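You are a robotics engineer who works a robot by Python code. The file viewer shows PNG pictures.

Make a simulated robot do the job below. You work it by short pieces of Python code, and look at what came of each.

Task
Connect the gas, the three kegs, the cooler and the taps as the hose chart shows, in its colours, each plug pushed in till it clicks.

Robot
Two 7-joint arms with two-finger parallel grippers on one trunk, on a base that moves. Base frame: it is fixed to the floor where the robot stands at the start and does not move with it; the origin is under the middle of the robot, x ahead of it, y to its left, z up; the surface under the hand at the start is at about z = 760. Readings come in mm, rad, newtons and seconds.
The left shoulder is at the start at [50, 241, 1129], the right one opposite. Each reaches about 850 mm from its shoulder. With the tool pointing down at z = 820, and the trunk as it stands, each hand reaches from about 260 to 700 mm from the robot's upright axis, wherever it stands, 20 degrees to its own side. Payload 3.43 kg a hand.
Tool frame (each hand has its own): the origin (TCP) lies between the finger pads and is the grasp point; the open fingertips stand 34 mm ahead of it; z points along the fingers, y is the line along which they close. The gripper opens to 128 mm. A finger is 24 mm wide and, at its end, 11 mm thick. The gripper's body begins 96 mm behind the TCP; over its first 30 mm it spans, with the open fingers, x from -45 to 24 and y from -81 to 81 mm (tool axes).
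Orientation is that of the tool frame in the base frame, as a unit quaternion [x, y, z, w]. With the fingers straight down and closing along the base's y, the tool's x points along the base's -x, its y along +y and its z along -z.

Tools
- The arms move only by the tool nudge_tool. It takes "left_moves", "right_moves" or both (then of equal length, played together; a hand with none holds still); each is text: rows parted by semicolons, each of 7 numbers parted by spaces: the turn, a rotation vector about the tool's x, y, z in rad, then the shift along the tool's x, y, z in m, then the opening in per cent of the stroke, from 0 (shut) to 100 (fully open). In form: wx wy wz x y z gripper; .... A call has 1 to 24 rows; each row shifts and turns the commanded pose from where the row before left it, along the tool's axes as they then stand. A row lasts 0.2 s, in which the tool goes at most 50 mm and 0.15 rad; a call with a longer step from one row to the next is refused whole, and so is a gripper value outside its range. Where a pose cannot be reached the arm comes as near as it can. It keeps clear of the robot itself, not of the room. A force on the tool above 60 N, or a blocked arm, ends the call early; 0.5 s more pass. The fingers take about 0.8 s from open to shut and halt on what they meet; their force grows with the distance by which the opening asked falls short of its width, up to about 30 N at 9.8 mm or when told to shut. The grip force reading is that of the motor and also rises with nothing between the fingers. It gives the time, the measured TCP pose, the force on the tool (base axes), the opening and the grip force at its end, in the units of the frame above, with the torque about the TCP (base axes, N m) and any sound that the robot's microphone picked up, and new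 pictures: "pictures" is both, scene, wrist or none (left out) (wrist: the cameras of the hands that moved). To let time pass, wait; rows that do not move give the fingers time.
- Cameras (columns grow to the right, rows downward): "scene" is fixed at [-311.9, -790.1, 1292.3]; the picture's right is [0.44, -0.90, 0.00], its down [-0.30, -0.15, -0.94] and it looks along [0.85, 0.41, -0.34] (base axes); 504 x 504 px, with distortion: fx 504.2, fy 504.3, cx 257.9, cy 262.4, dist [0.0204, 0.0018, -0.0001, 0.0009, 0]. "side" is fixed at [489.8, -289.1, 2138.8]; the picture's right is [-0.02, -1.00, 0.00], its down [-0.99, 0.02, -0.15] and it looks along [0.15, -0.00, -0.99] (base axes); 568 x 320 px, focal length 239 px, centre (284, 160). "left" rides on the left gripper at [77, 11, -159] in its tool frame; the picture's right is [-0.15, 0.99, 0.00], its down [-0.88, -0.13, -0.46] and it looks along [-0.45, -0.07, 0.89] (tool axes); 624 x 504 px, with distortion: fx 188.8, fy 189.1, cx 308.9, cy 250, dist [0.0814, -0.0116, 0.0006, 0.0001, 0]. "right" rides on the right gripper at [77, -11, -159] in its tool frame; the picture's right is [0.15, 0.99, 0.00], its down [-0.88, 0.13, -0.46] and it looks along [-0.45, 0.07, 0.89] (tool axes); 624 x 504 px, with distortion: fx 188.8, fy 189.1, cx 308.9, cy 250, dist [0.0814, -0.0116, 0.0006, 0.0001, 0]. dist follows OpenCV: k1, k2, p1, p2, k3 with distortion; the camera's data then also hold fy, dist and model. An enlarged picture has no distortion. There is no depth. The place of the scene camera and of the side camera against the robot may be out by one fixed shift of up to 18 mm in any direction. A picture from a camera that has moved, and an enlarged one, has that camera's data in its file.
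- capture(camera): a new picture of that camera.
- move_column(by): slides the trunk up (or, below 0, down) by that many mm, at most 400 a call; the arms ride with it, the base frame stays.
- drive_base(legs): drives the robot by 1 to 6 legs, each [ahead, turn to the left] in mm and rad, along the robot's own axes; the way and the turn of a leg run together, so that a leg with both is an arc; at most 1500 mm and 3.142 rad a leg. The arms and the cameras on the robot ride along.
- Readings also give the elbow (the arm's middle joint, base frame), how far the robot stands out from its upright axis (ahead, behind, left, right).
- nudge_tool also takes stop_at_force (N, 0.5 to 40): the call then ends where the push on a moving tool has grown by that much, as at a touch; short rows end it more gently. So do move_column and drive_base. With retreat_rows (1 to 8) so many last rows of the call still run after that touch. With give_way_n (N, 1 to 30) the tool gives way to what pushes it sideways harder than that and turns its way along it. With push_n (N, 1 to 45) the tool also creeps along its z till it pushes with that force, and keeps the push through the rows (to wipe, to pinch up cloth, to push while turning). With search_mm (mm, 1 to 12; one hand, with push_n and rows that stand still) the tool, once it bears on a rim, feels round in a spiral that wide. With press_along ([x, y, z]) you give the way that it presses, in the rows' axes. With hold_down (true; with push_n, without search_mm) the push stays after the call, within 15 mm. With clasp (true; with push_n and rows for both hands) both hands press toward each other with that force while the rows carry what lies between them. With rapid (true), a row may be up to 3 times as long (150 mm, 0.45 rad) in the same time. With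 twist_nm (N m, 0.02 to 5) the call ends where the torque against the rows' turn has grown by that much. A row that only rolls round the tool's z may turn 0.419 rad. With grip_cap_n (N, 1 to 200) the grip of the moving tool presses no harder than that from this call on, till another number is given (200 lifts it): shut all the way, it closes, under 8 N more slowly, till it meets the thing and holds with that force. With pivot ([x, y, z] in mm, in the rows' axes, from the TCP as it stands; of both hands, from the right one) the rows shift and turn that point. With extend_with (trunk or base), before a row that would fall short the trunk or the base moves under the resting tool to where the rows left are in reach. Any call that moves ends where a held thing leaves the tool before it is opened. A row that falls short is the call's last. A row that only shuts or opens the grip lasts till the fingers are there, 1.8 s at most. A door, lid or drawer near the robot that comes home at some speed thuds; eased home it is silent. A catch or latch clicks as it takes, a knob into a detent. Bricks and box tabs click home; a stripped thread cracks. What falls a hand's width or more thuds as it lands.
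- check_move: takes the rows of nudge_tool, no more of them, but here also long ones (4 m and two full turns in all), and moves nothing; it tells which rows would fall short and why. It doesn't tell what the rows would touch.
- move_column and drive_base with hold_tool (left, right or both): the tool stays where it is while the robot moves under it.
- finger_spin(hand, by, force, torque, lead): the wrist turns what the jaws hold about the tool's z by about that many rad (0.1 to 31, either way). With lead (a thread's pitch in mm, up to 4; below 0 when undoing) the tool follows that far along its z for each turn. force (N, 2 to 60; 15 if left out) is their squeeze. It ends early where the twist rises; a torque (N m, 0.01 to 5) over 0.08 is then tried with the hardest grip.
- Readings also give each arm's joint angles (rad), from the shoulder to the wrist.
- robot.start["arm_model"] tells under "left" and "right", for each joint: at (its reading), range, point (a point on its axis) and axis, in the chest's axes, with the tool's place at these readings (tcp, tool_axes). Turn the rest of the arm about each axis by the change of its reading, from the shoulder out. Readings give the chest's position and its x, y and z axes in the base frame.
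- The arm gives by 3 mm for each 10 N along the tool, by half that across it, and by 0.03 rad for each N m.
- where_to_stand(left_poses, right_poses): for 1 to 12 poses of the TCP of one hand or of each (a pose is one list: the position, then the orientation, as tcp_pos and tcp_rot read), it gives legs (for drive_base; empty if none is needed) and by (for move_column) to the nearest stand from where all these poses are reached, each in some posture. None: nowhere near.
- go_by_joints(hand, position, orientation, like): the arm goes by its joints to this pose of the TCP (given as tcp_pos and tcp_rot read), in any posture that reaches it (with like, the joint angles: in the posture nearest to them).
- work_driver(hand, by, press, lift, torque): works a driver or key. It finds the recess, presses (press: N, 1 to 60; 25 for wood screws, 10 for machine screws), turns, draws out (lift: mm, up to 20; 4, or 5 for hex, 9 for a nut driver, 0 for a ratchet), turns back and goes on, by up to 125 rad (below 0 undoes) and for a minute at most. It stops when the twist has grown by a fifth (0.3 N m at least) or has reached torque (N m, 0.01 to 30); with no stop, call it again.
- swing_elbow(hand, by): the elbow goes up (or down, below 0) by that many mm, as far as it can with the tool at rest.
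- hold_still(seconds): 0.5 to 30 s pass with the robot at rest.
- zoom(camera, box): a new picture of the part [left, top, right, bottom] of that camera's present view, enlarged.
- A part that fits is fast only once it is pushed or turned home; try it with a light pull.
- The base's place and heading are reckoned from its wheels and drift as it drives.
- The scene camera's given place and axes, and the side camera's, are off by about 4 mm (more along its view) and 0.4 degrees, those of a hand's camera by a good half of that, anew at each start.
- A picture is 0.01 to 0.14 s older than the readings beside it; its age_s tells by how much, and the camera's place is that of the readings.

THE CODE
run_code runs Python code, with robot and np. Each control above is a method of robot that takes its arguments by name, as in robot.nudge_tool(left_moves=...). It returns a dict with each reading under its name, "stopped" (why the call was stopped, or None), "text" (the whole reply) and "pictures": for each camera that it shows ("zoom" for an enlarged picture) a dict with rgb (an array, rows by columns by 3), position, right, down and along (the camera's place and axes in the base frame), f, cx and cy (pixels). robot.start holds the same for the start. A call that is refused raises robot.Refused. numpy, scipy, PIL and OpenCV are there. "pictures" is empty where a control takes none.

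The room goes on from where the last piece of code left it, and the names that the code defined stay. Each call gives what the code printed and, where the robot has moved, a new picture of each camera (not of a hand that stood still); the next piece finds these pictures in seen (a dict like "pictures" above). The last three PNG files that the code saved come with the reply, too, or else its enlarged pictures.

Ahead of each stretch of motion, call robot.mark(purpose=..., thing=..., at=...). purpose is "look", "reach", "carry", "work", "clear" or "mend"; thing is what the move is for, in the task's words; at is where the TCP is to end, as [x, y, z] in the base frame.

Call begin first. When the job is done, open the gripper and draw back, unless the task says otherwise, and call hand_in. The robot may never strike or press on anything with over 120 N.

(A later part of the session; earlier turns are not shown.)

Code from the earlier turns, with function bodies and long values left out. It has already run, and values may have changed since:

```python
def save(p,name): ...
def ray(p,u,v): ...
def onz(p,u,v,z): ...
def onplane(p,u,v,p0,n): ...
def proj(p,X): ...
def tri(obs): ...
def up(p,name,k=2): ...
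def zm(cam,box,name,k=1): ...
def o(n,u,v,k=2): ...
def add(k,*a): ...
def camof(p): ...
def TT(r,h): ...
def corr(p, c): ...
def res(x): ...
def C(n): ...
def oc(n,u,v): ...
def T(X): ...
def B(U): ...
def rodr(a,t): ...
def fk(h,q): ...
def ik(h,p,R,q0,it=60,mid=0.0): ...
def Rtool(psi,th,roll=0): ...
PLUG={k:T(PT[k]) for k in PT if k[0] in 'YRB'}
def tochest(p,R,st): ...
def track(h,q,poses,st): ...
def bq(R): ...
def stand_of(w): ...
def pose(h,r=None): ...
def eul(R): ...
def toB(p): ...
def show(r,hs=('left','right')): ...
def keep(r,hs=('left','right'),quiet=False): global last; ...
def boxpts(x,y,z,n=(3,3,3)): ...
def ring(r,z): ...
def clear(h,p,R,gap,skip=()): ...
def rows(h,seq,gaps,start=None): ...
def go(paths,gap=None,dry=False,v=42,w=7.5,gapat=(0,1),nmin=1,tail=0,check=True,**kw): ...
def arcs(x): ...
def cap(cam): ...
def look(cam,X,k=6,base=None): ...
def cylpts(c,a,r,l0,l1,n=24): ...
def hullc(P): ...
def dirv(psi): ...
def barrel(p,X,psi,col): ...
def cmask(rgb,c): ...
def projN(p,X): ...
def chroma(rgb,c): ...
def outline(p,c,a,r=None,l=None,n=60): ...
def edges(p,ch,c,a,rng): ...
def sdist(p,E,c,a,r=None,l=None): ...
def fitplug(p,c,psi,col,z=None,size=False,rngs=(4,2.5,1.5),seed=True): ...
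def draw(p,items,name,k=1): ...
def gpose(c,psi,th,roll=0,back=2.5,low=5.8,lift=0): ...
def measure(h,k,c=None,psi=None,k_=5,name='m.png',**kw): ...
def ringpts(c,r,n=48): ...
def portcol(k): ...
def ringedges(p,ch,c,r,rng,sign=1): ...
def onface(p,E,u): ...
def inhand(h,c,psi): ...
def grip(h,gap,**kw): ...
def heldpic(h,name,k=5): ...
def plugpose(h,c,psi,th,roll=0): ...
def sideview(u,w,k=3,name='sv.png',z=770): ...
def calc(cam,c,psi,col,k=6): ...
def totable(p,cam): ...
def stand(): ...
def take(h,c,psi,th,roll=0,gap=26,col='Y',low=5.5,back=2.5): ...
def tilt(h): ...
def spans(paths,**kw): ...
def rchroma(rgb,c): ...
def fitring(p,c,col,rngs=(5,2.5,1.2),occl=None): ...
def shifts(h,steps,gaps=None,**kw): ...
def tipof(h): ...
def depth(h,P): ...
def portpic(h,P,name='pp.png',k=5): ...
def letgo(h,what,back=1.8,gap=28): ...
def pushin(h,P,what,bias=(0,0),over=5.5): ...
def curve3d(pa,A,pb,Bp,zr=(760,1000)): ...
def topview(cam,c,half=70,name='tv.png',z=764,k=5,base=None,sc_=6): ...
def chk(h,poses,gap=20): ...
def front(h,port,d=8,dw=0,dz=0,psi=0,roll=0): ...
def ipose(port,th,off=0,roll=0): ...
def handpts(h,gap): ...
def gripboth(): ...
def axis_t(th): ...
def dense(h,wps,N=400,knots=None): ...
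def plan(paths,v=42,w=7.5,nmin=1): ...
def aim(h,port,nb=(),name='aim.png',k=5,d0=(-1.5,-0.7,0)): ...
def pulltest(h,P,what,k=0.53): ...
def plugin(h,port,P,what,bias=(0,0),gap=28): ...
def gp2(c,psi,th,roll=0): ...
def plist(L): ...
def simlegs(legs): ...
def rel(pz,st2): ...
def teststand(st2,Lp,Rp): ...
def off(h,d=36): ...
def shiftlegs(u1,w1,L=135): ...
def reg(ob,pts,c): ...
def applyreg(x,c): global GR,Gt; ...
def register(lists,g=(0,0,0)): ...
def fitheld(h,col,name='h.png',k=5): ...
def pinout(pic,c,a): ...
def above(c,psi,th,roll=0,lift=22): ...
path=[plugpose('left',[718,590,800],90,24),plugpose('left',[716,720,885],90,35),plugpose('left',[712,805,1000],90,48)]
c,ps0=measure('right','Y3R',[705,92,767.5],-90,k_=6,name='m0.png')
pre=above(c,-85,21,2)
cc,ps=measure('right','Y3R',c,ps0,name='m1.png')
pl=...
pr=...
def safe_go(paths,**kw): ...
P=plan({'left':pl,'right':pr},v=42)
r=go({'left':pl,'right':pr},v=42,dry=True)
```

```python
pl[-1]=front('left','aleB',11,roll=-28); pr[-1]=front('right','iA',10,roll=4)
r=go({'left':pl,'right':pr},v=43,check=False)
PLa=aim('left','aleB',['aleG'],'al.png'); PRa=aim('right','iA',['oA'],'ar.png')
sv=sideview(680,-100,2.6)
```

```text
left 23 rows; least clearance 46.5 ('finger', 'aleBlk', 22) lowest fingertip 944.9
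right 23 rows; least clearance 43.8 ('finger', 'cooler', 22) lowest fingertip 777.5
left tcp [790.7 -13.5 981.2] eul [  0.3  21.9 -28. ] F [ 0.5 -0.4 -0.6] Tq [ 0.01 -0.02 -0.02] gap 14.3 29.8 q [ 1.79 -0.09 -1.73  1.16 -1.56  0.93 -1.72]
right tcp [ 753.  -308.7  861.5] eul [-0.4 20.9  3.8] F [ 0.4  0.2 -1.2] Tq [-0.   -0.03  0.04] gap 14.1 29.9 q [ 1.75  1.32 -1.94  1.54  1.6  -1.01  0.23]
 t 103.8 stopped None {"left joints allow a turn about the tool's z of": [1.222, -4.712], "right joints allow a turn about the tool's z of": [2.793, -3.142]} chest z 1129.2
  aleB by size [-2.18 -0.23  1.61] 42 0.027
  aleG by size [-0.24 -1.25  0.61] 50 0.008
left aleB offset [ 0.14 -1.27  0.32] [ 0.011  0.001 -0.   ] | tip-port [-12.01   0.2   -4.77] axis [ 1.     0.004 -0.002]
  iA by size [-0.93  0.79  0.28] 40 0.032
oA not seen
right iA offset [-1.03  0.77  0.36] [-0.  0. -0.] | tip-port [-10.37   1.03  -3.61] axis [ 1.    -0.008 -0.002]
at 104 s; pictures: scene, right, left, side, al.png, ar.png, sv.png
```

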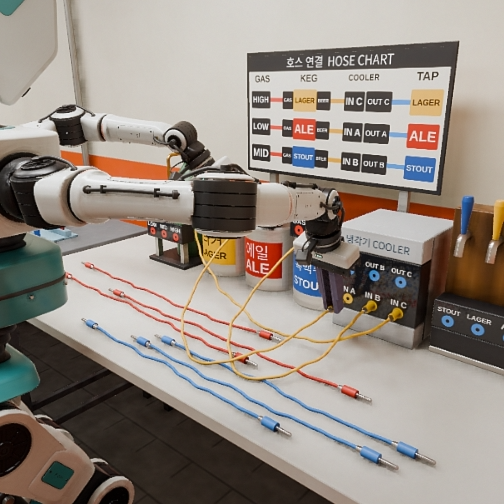

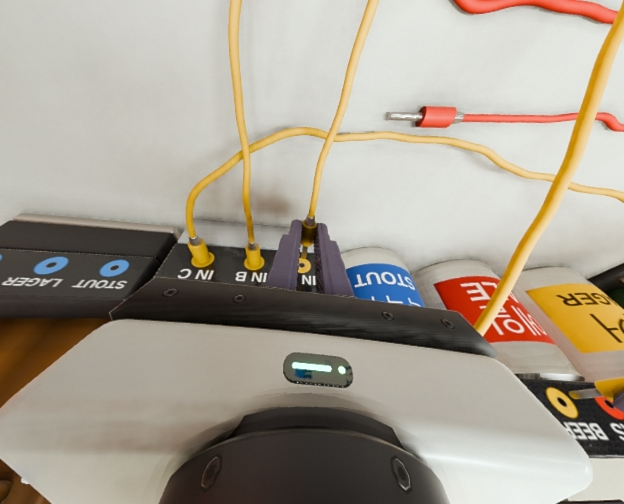

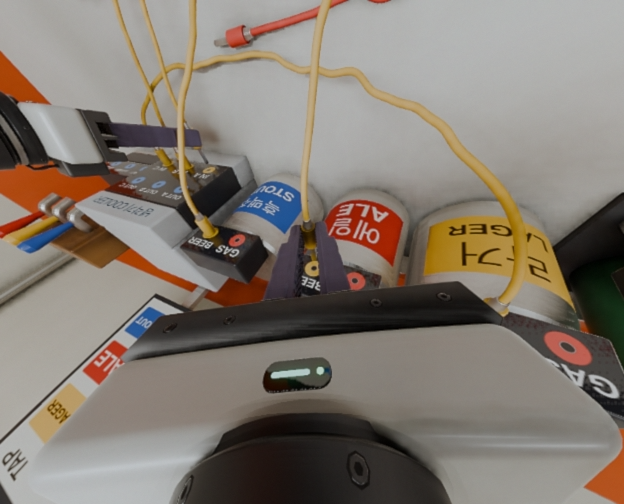

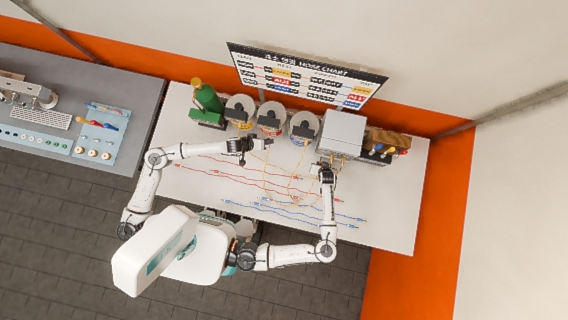

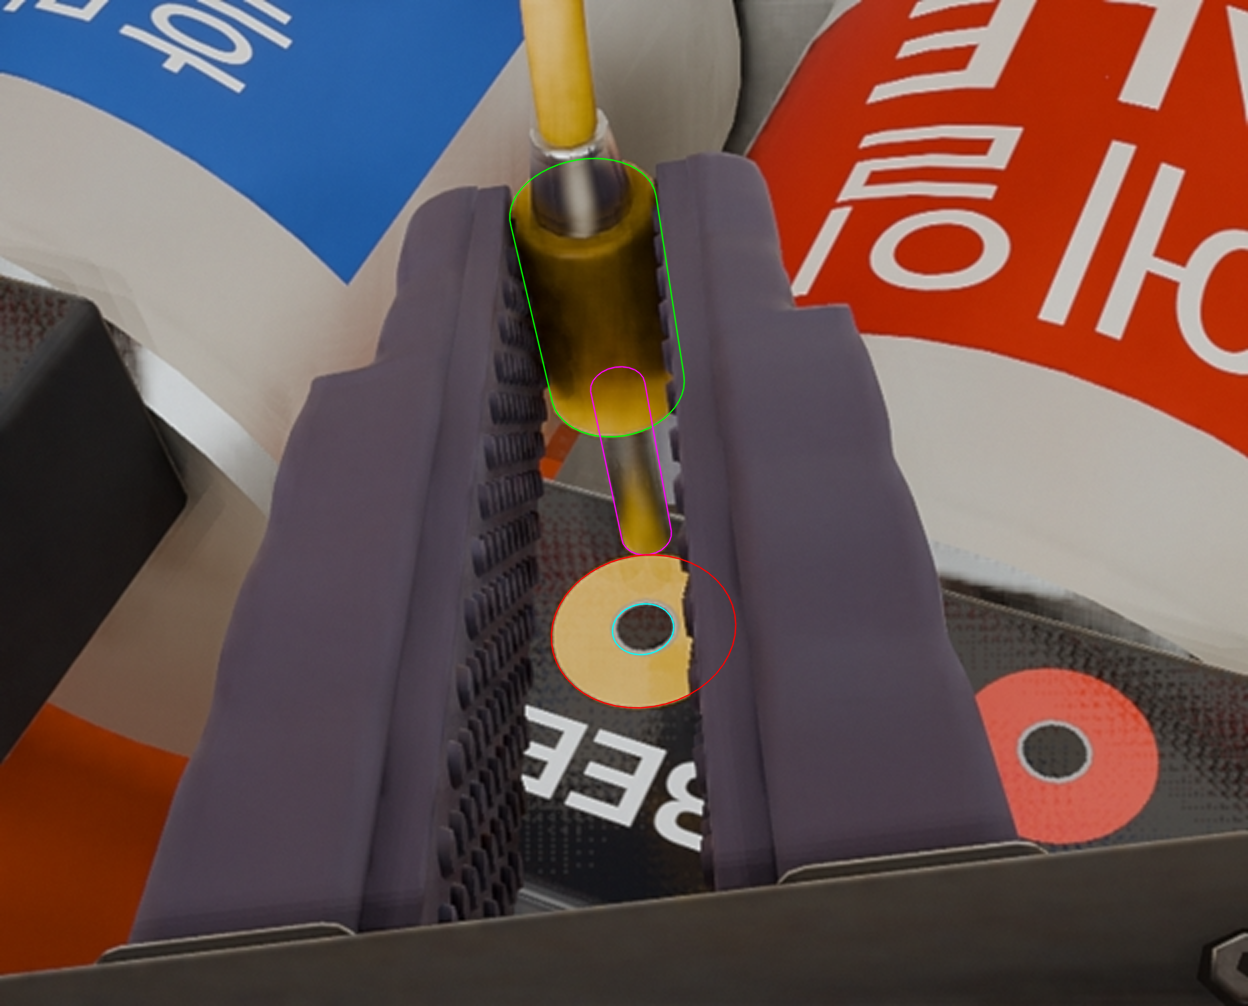

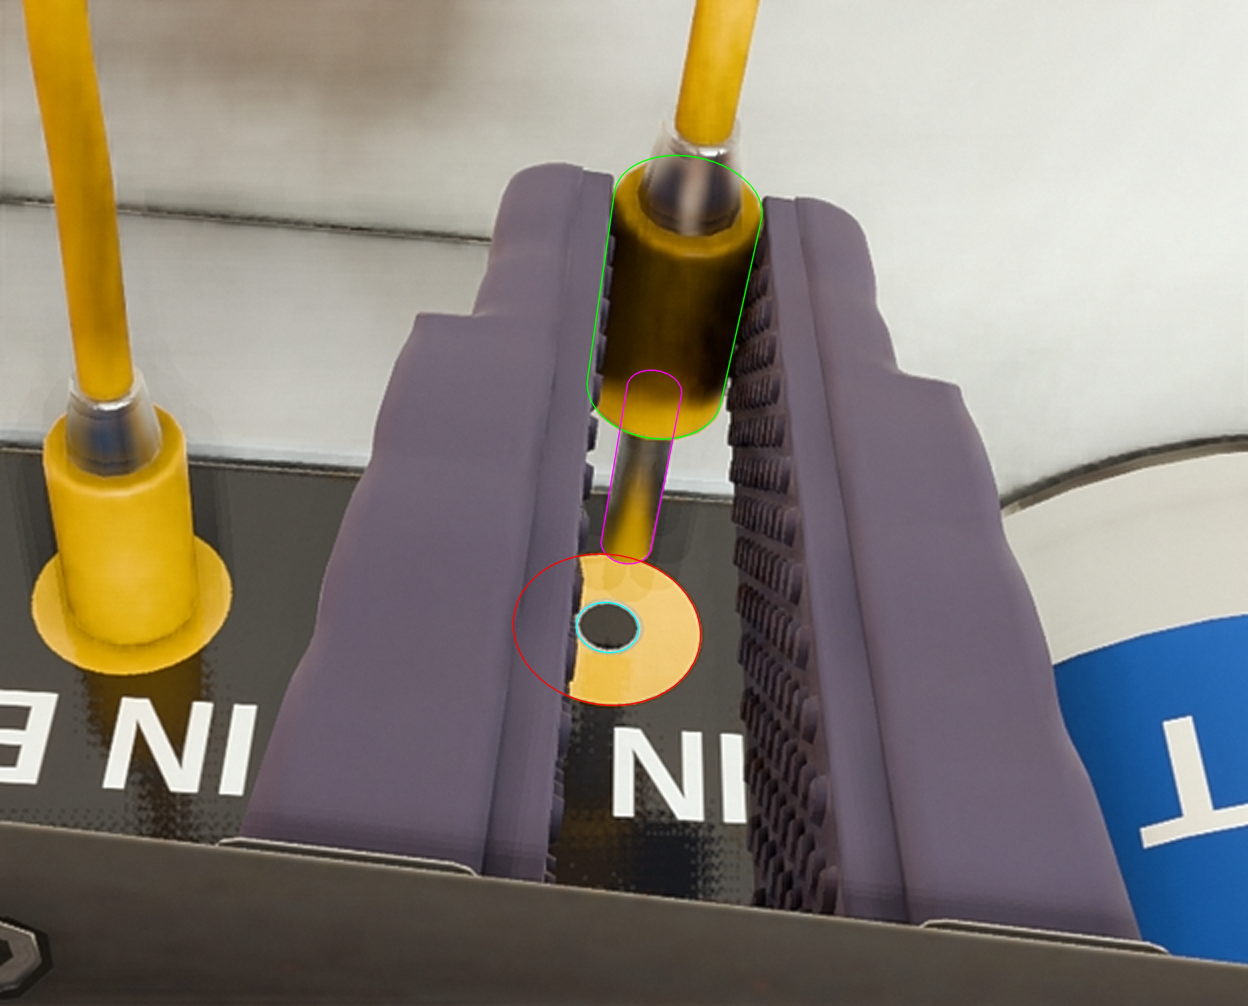

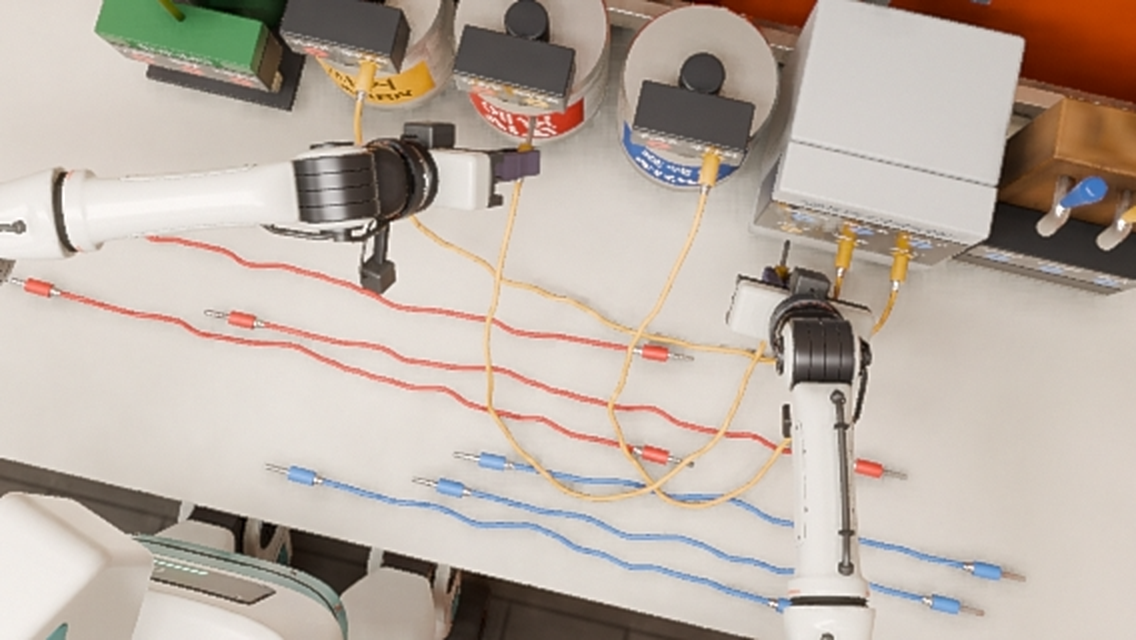

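```python
if plugin('left','aleB',PLa,'yellow plug, Ale keg BEER',(0.4,0.0)):
    PRa=aim('right','iA',[],'ar.png')
    plugin('right','iA',PRa,'yellow plug, cooler IN A',(0,0))
sv=sideview(680,50,2.2)
```

```text
left tcp [814.1 -13.8 986.9] eul [  0.2  21.6 -28. ] F [-4.3  0.   0.8] Tq [0.04 0.06 0.  ] gap 14.3 30.0 q [ 1.76 -0.13 -1.7   1.01 -1.51  0.96 -1.85]
 t 106.1 stopped None {"left joints allow a turn about the tool's z of": [1.047, -4.887]} chest z 1129.2
   tip - port [11.2 -0.3  0.6]
left tcp [832.4 -13.1 986. ] eul [  0.3  20.9 -28. ] F [-10.8   2.5   0.1] Tq [ 0.05  0.25 -0.11] gap 14.3 30.5 q [ 1.74 -0.18 -1.68  0.87 -1.47  0.98 -1.96]
 t 107.9 stopped None {"left joints allow a turn about the tool's z of": [1.047, -5.061], 'heard': 'snap'} chest z 1129.2
   tip - port [29.1  0.2 -0.9]
left tcp [831.9 -12.9 985.6] eul [  0.   22.1 -28.3] F [ 3.5 -2.8  0.3] Tq [-0.03 -0.1  -0.11] gap 14.3 29.9 q [ 1.74 -0.16 -1.69  0.92 -1.5   0.96 -1.92]
 t 108.8 stopped None {'left_mean force': [2.83, -3.79, -0.2], 'right_mean force': [0.15, 0.43, -0.26], "left joints allow a turn about the tool's z of": [1.047, -5.061]} chest z 1128.4
   tip - port [29.2  0.5 -0.1]
pull 3.6 holds
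left tcp [832.  -13.1 984.4] eul [  0.2  22.  -27.7] F [ 0.3 -0.  -0.2] Tq [ 0.01  0.01 -0.02] gap 28.3 0.0 q [ 1.74 -0.17 -1.69  0.91 -1.49  0.97 -1.93]
 t 109.7 stopped None {"left joints allow a turn about the tool's z of": [1.047, -5.061]} chest z 1128.4
  iA by size [-1.21 -0.37  0.29] 40 0.029
right iA offset [-1.29 -0.38  0.35] [-0. -0.  0.] | tip-port [-10.67   1.34  -3.11] axis [ 1.    -0.011 -0.002]
right tcp [ 776.3 -311.3  865.4] eul [ 0.1 20.5  4.1] F [-2.7  1.6 -2.3] Tq [0.03 0.13 0.08] gap 14.7 29.9 q [ 1.73  1.25 -1.91  1.43  1.66 -1.02  0.18]
 t 111.7 stopped None {"right joints allow a turn about the tool's z of": [2.793, -3.142]} chest z 1128.4
   tip - port [13.   0.2 -0.1]
right tcp [ 794.3 -311.6  865.5] eul [-0.  20.3  4.2] F [-9.2  2.7 -1.1] Tq [0.1  0.22 0.12] gap 14.7 29.5 q [ 1.7   1.18 -1.9   1.33  1.69 -1.02  0.14]
 t 113.6 stopped None {"right joints allow a turn about the tool's z of": [2.793, -3.142], 'heard': 'snap'} chest z 1128.3
   tip - port [30.9 -0.  -0.2]
right tcp [ 794.5 -310.8  865. ] eul [-0.1 21.   4. ] F [ 3.6 -0.3 -3.2] Tq [-0.02  0.1   0.07] gap 14.7 30.2 q [ 1.7   1.2  -1.89  1.36  1.68 -1.01  0.15]
 t 114.7 stopped None {'left_mean force': [0.22, -0.02, -0.08], 'right_mean force': [3.64, 1.17, -4.01], "right joints allow a turn about the tool's z of": [2.793, -3.142]} chest z 1128.0
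   tip - port [31.5  0.6  0. ]
pull 3.3 holds
right tcp [ 793.1 -313.4  866.9] eul [-0.  21.2  4. ] F [0.3 0.3 0.1] Tq [0.01 0.01 0.03] gap 28.5 0.0 q [ 1.7   1.2  -1.89  1.36  1.68 -1.01  0.15]
 t 115.6 stopped None {"right joints allow a turn about the tool's z of": [2.793, -3.142]} chest z 1127.4
at 116 s; pictures: scene, right, left, side, ar.png, iA.png, sv.png
```

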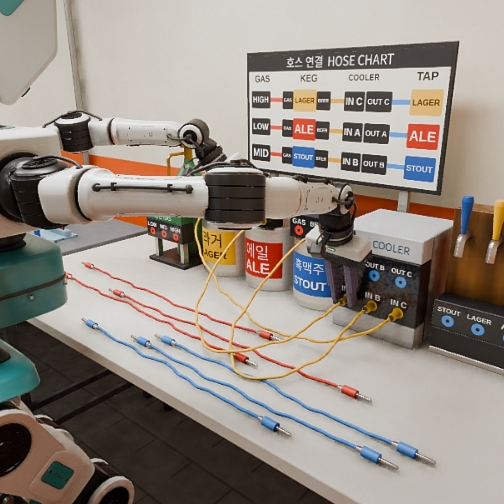

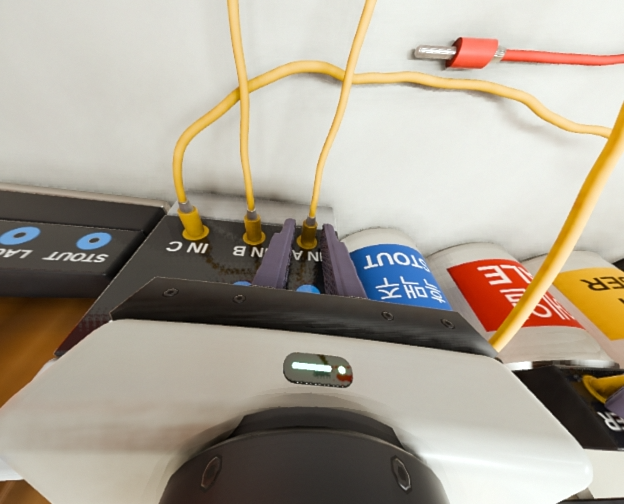

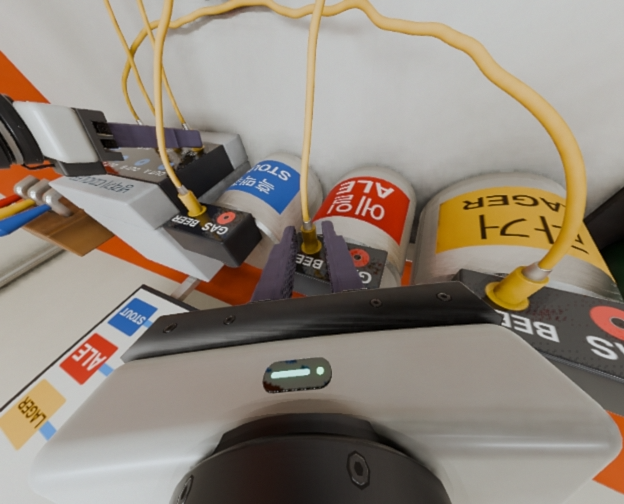

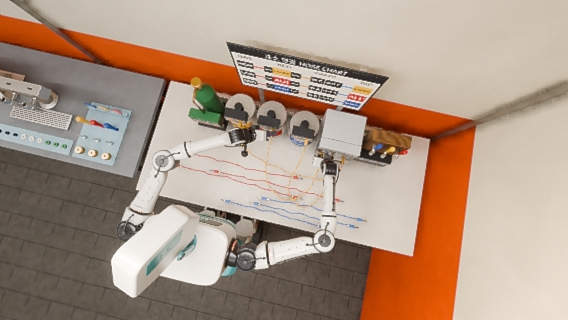

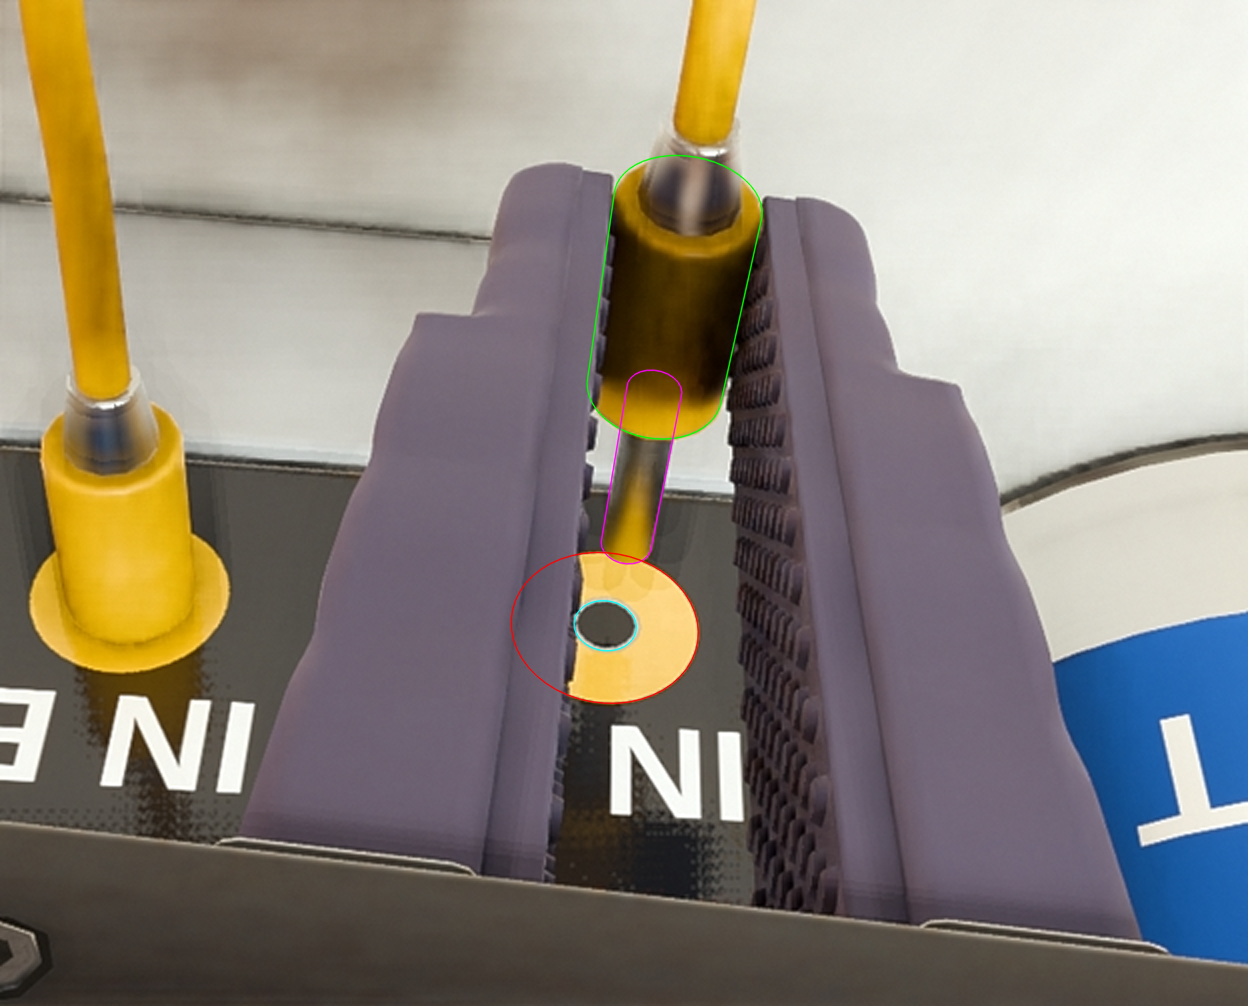

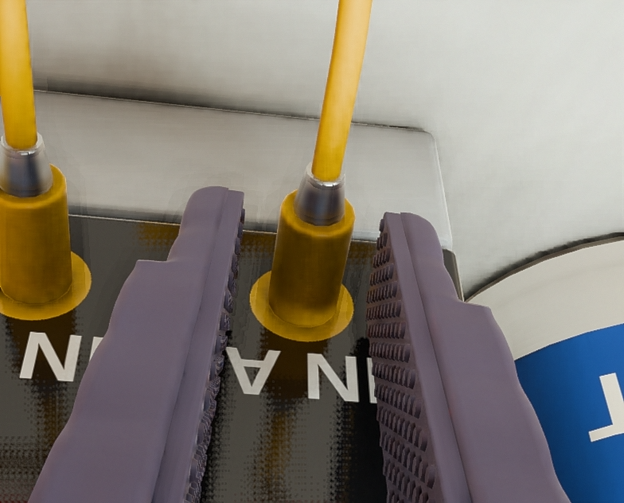

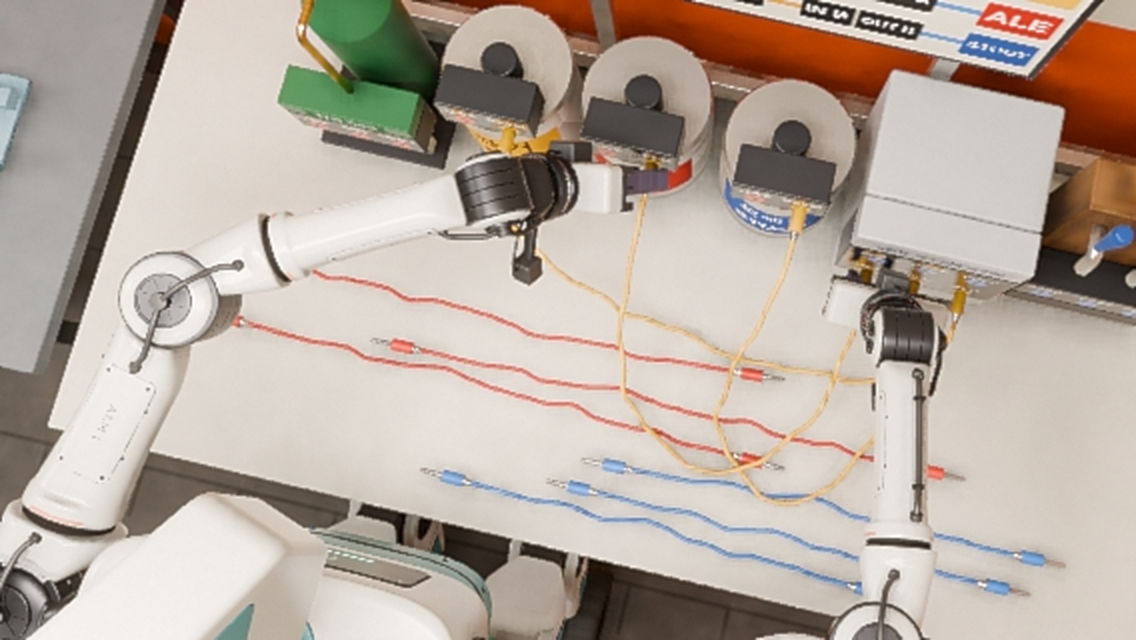

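```python
c=np.array([669.5,505.8,767.5]); pre=above(c,90,22)
robot.mark(purpose='reach',thing='first red hose, left plug',at=toB(gpose(c,90,22)[0]))
r=safe_go({'left':[off('left'),(np.array([735,170,1045.]),Rtool(20,22,-14)),(np.array([668,430,930.]),Rtool(75,22)),pre]},v=43)
cc,ps=measure('left','R1L',c,90,name='m1.png')
if np.linalg.norm(cc-c)<6 and not r['stopped']:
    if take('left',cc,ps,22,col='R') is not None:
        path=[plugpose('left',[669,560,800],90,24),plugpose('left',[668,665,870],90,33),plugpose('left',[666,737,965],90,44)]
        robot.mark(purpose='carry',thing='first red hose, left plug',at=toB(path[-1][0]))
        r=go({'left':path},v=28)
        sv=sideview(650,100,2.6)
```

```text
left 18 rows; least clearance 15.7 ('finger', 'aleBlk', 0) lowest fingertip 783.5
check: every row is in reach
left 18 rows; least clearance 15.7 ('finger', 'aleBlk', 0) lowest fingertip 783.5
left tcp [669.8 491.7 818.2] eul [90.1 22.1  0.4] F [-0.1  0.4  0. ] Tq [ 0.03 -0.   -0.01] gap 28.3 0.0 q [ 1.82  0.77 -2.2   1.85 -1.71  1.43 -0.5 ]
 t 119.6 stopped None {"left joints allow a turn about the tool's z of": [2.443, -3.491]} chest z 1126.1
R1L left [668.9 506.2 767.5] psi 89.4 vs [-0.6  0.4  0. ] 53 0.51
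left 5 rows; least clearance 101.6 ('body', 'manifold', 0) lowest fingertip 761.8
left tcp [669.1 492.6 800.1] eul [89.1 21.7 -0.4] F [0.  0.4 0.6] Tq [0.01 0.   0.  ] gap 26.1 0.1 q [ 1.78  0.77 -2.21  1.85 -1.76  1.39 -0.48]
 t 121.1 stopped None {"left joints allow a turn about the tool's z of": [2.443, -3.491]} chest z 1126.1
miss [0.4 1.1 2.3]
left tcp [669.1 492.6 800.1] eul [89.1 21.7 -0.4] F [-0.2  0.3  0.5] Tq [-0.04  0.01  0.01] gap 14.2 30.3 q [ 1.78  0.77 -2.21  1.85 -1.76  1.39 -0.48]
 t 121.9 stopped None {'left_mean force': [0.09, 0.06, 0.04], 'right_mean force': [-0.06, -0.12, 0.11], "left joints allow a turn about the tool's z of": [2.443, -3.491]} chest z 1126.1
left in hand [-0.9   0.   33.08] shift [-1.53] 8 finger to face 3.4
left 12 rows; least clearance 103.0 ('body', 'manifold', 1) lowest fingertip 769.8
check: every row is in reach
left tcp [666.6 711.1 987.1] eul [90.1 44.1  0.2] F [-0.4  0.  -0.2] Tq [-0.02 -0.    0.02] gap 14.2 30.0 q [ 2.16  1.16 -2.22  1.82 -2.02  1.85 -1.04]
 t 124.9 stopped None {"left joints allow a turn about the tool's z of": [1.92, -4.014]} chest z 1129.3
at 125 s; pictures: scene, left, side, m1.png, h.png, sv.png
```

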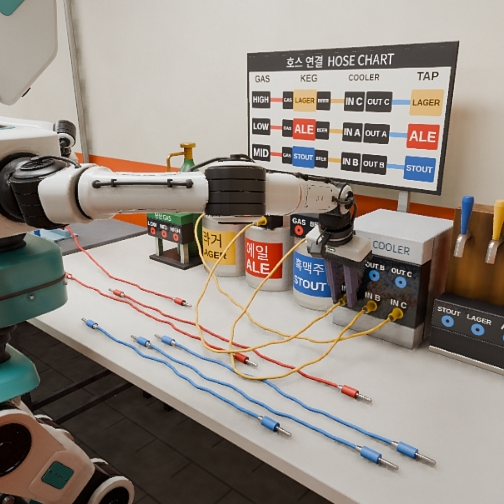

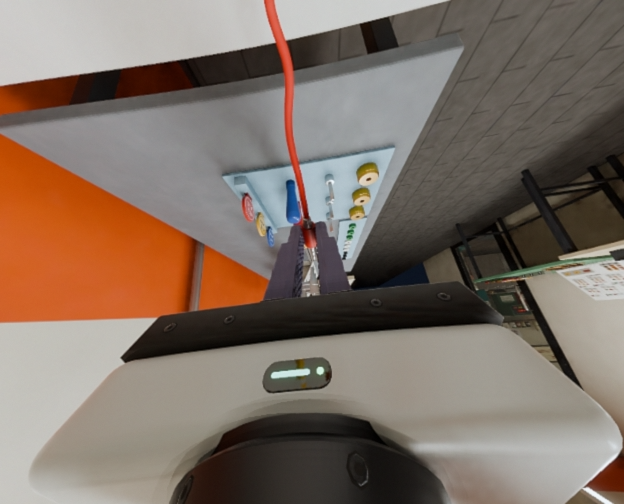

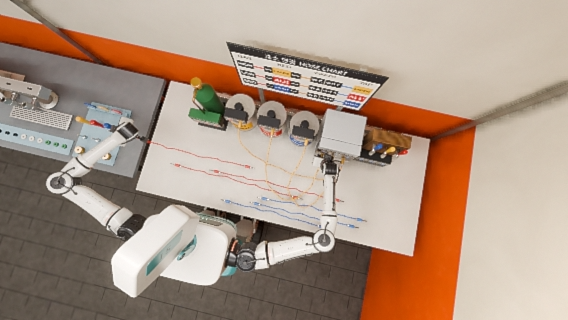

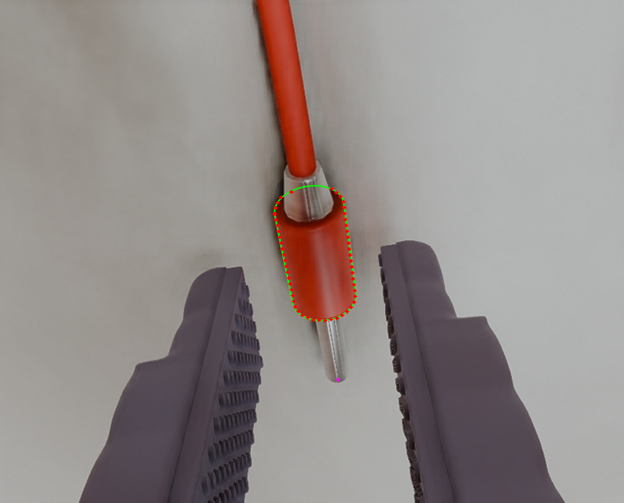

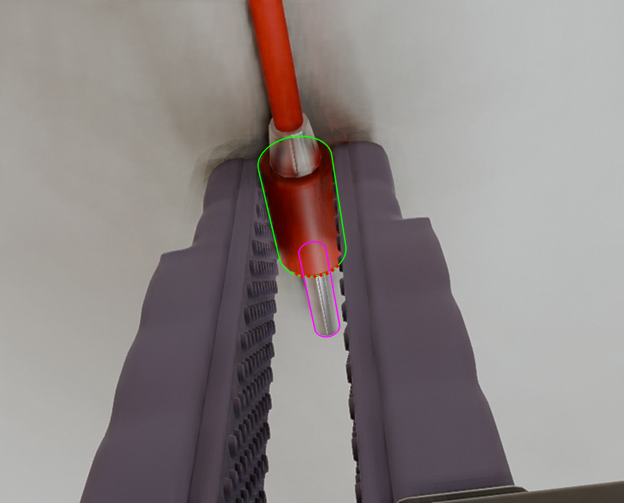

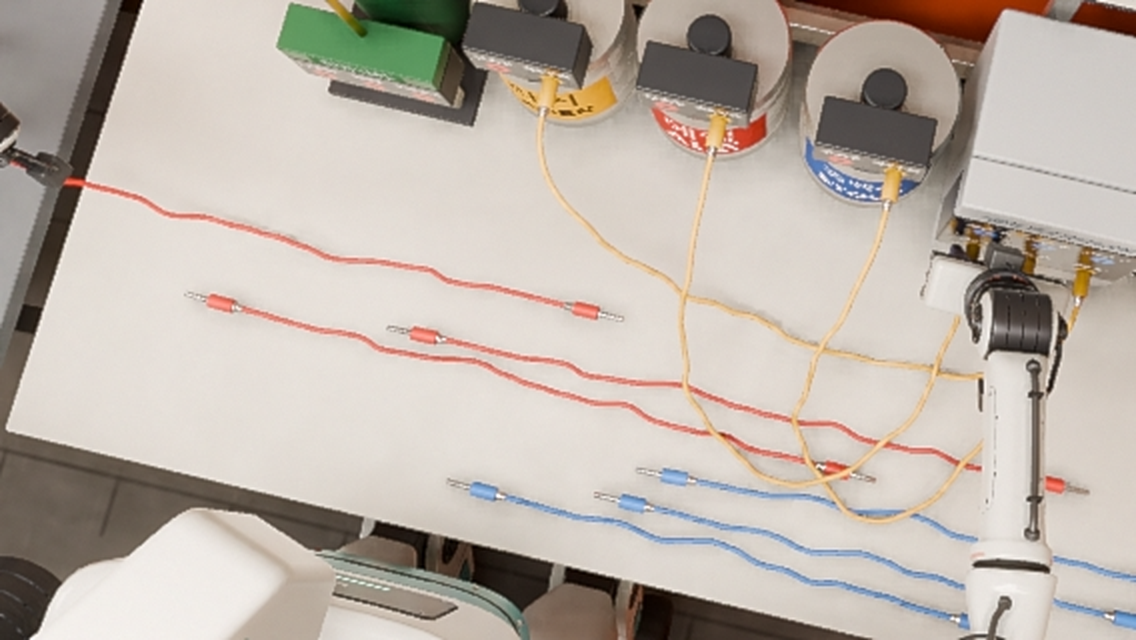

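```python
def locate(k,guess,psi,cams=('side','scene')):
    out=[]
    for cam in cams:
        p=look(cam,guess,6); xx,E,e=fitplug(p,guess,psi,k[0]); print(' ',k,cam,xx.round(1),len(E),round(e,2)); out.append(xx)
    PLUG[k]=np.array([out[0][0],out[0][1],767.5]); return PLUG[k].copy(),out[0][2]
c,ps0=locate('R1R',onz(sv,586/2,311/2,767.5),-90)
pre=above(c,-84,16)
robot.mark(purpose='reach',thing='first red hose, right plug',at=toB(gpose(c,-84,16)[0]))
r=safe_go({'right':[off('right'),(np.array([690,-295,965.]),Rtool(-8,20)),(np.array([622,-110,1000.]),Rtool(-46,18)),(np.array([640,75,915.]),Rtool(-78,16)),pre]},v=43)
cc,ps=measure('right','R1R',c,ps0,name='m1.png')
if np.linalg.norm(cc-c)<6 and not r['stopped']: take('right',cc,max(ps,-86),16,col='R')
```

```text
R1R side [665.8  86.3 -90.3] 60 0.24
  R1R scene [665.8  85.3 -91.1] 55 0.23
right 18 rows; least clearance 12.5 ('finger', 'cooler', 0) lowest fingertip 783.6
check: every row is in reach
right 18 rows; least clearance 12.5 ('finger', 'cooler', 0) lowest fingertip 783.6
right tcp [665.1  97.  819. ] eul [-84.1  16.1  -0.2] F [ 0.2 -0.6 -0.1] Tq [-0.01 -0.02  0.03] gap 28.5 0.0 q [ 1.69  0.19 -1.96  1.63  1.6  -1.47  2.88]
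 t 129.1 stopped None {"right joints allow a turn about the tool's z of": [0.175, -5.76]} chest z 1125.0
R1R right [665.2  85.4 767.5] psi -90.3 vs [-0.7 -0.9  0. ] 53 0.57
right 5 rows; least clearance 123.5 ('body', 'table', 3) lowest fingertip 761.9
right tcp [664.9  96.7 799.5] eul [-86.   15.9  -0.2] F [-1.1 -1.4  0.4] Tq [0.01 0.   0.02] gap 25.8 0.0 q [ 1.65  0.18 -1.98  1.6   1.57 -1.44  2.91]
 t 130.4 stopped None {"right joints allow a turn about the tool's z of": [0.0, -5.76]} chest z 1125.0
miss [0.5 0.1 1.7]
right tcp [665.   96.7 799.4] eul [-86.   15.9  -0.2] F [-0.2  0.1 -0.5] Tq [ 0.03 -0.   -0.02] gap 14.7 30.0 q [ 1.65  0.18 -1.98  1.6   1.57 -1.44  2.91]
 t 131.1 stopped None {'left_mean force': [-0.12, -0.2, -0.17], 'right_mean force': [-0.15, -0.2, -0.15], "right joints allow a turn about the tool's z of": [0.0, -5.76]} chest z 1125.0
right in hand [-2.59  0.   32.32] shift [0.2] 7 finger to face 4.5
at 131 s; pictures: scene, right, side, m1.png, h.png
```

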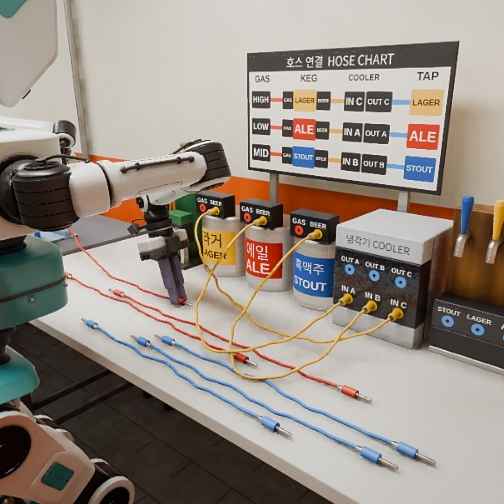

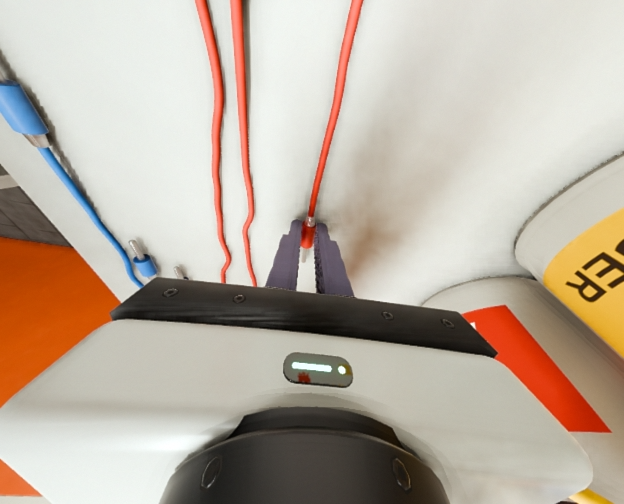

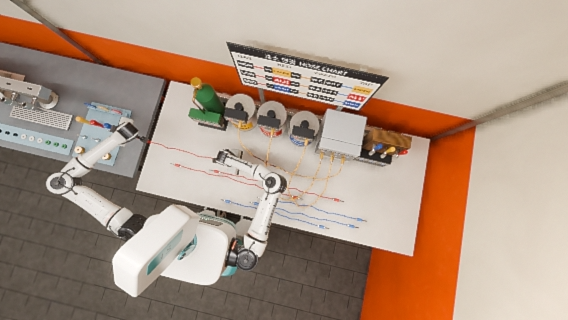

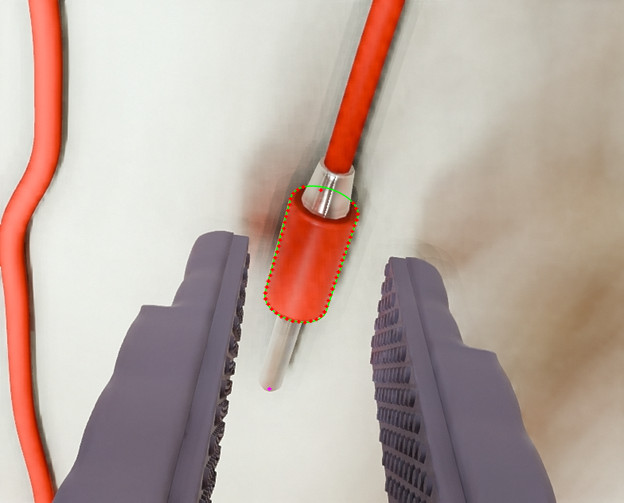

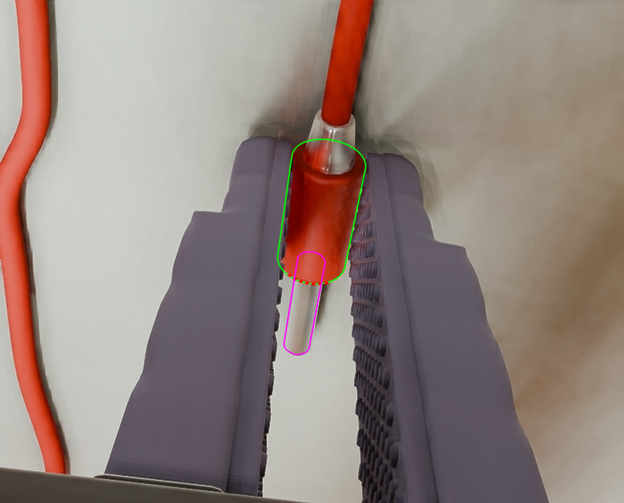

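```python
pl=[plugpose('left',[664,700,970],88,40),plugpose('left',[660,600,985],72,30),plugpose('left',[675,450,965],35,22),plugpose('left',[730,365,900],6,22),front('left','gM',28,2,8),front('left','gM',10)]
pr=[plugpose('right',[652,85,820],-82,16),plugpose('right',[635,40,950],-64,16),plugpose('right',[660,-90,1015],-30,16),plugpose('right',[735,-145,995],-5,16),front('right','stG',28,0,8),front('right','stG',10)]
spans({'left':pl,'right':pr},v=42)
robot.mark(purpose='carry',thing='first red hose, to gas MID and Stout GAS',at=toB(pl[-1][0]))
r=safe_go({'left':pl,'right':pr},v=40)
if r and not r['stopped']:
    PLa=aim('left','gM',['gL','gH'],'al.png'); PRa=aim('right','stG',[],'ar.png')
    sv=sideview(680,100,2.6)
```

```text
span [662. 633. 605. 586. 569. 555. 549. 547. 547. 545. 540. 534. 529. 523. 516. 511. 509.]
left 18 rows; least clearance 39.6 ('finger', 'manifold', 17) lowest fingertip 852.9
right 18 rows; least clearance 44.5 ('finger', 'stBlk', 17) lowest fingertip 779.5
check: every row is in reach
left 18 rows; least clearance 39.6 ('finger', 'manifold', 17) lowest fingertip 852.9
right 18 rows; least clearance 44.5 ('finger', 'stBlk', 17) lowest fingertip 779.5
left tcp [774.4 352.9 890.7] eul [ 0.2 22.2 -0.1] F [ 0.4 -0.7 -0.2] Tq [ 0.01 -0.02  0.04] gap 14.2 29.8 q [ 1.86  0.68 -2.    1.82 -1.78  1.12 -1.94]
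right tcp [ 781.1 -147.1  986.8] eul [-0.1 16.  -0.2] F [0.2 0.4 0.6] Tq [-0.01 -0.05  0.01] gap 14.6 29.8 q [ 1.88  0.96 -1.72  1.62  1.58 -1.44  0.65]
 t 135.3 stopped None {"left joints allow a turn about the tool's z of": [1.047, -5.061], "right joints allow a turn about the tool's z of": [2.269, -3.665]} chest z 1125.3
  gM by size [0.31 0.45 0.81] 47 0.033
  gL by size [-0.28  0.08  1.48] 72 0.043
  gH by size [ 1.05 -0.06  0.05] 41 0.01
left gM offset [0.54 0.31 0.65] [ 0.013  0.001 -0.004] | tip-port [-9.61  3.52  1.33] axis [1.    0.004 0.003]
  stG by size [ 0.06 -0.09 -1.18] 35 0.039
right stG offset [-0.38 -0.15 -0.79] [-0.  0.  0.] | tip-port [-10.82   2.43  -1.53] axis [ 1.    -0.002  0.   ]
at 138 s; pictures: scene, right, left, side, al.png, ar.png, sv.png
```

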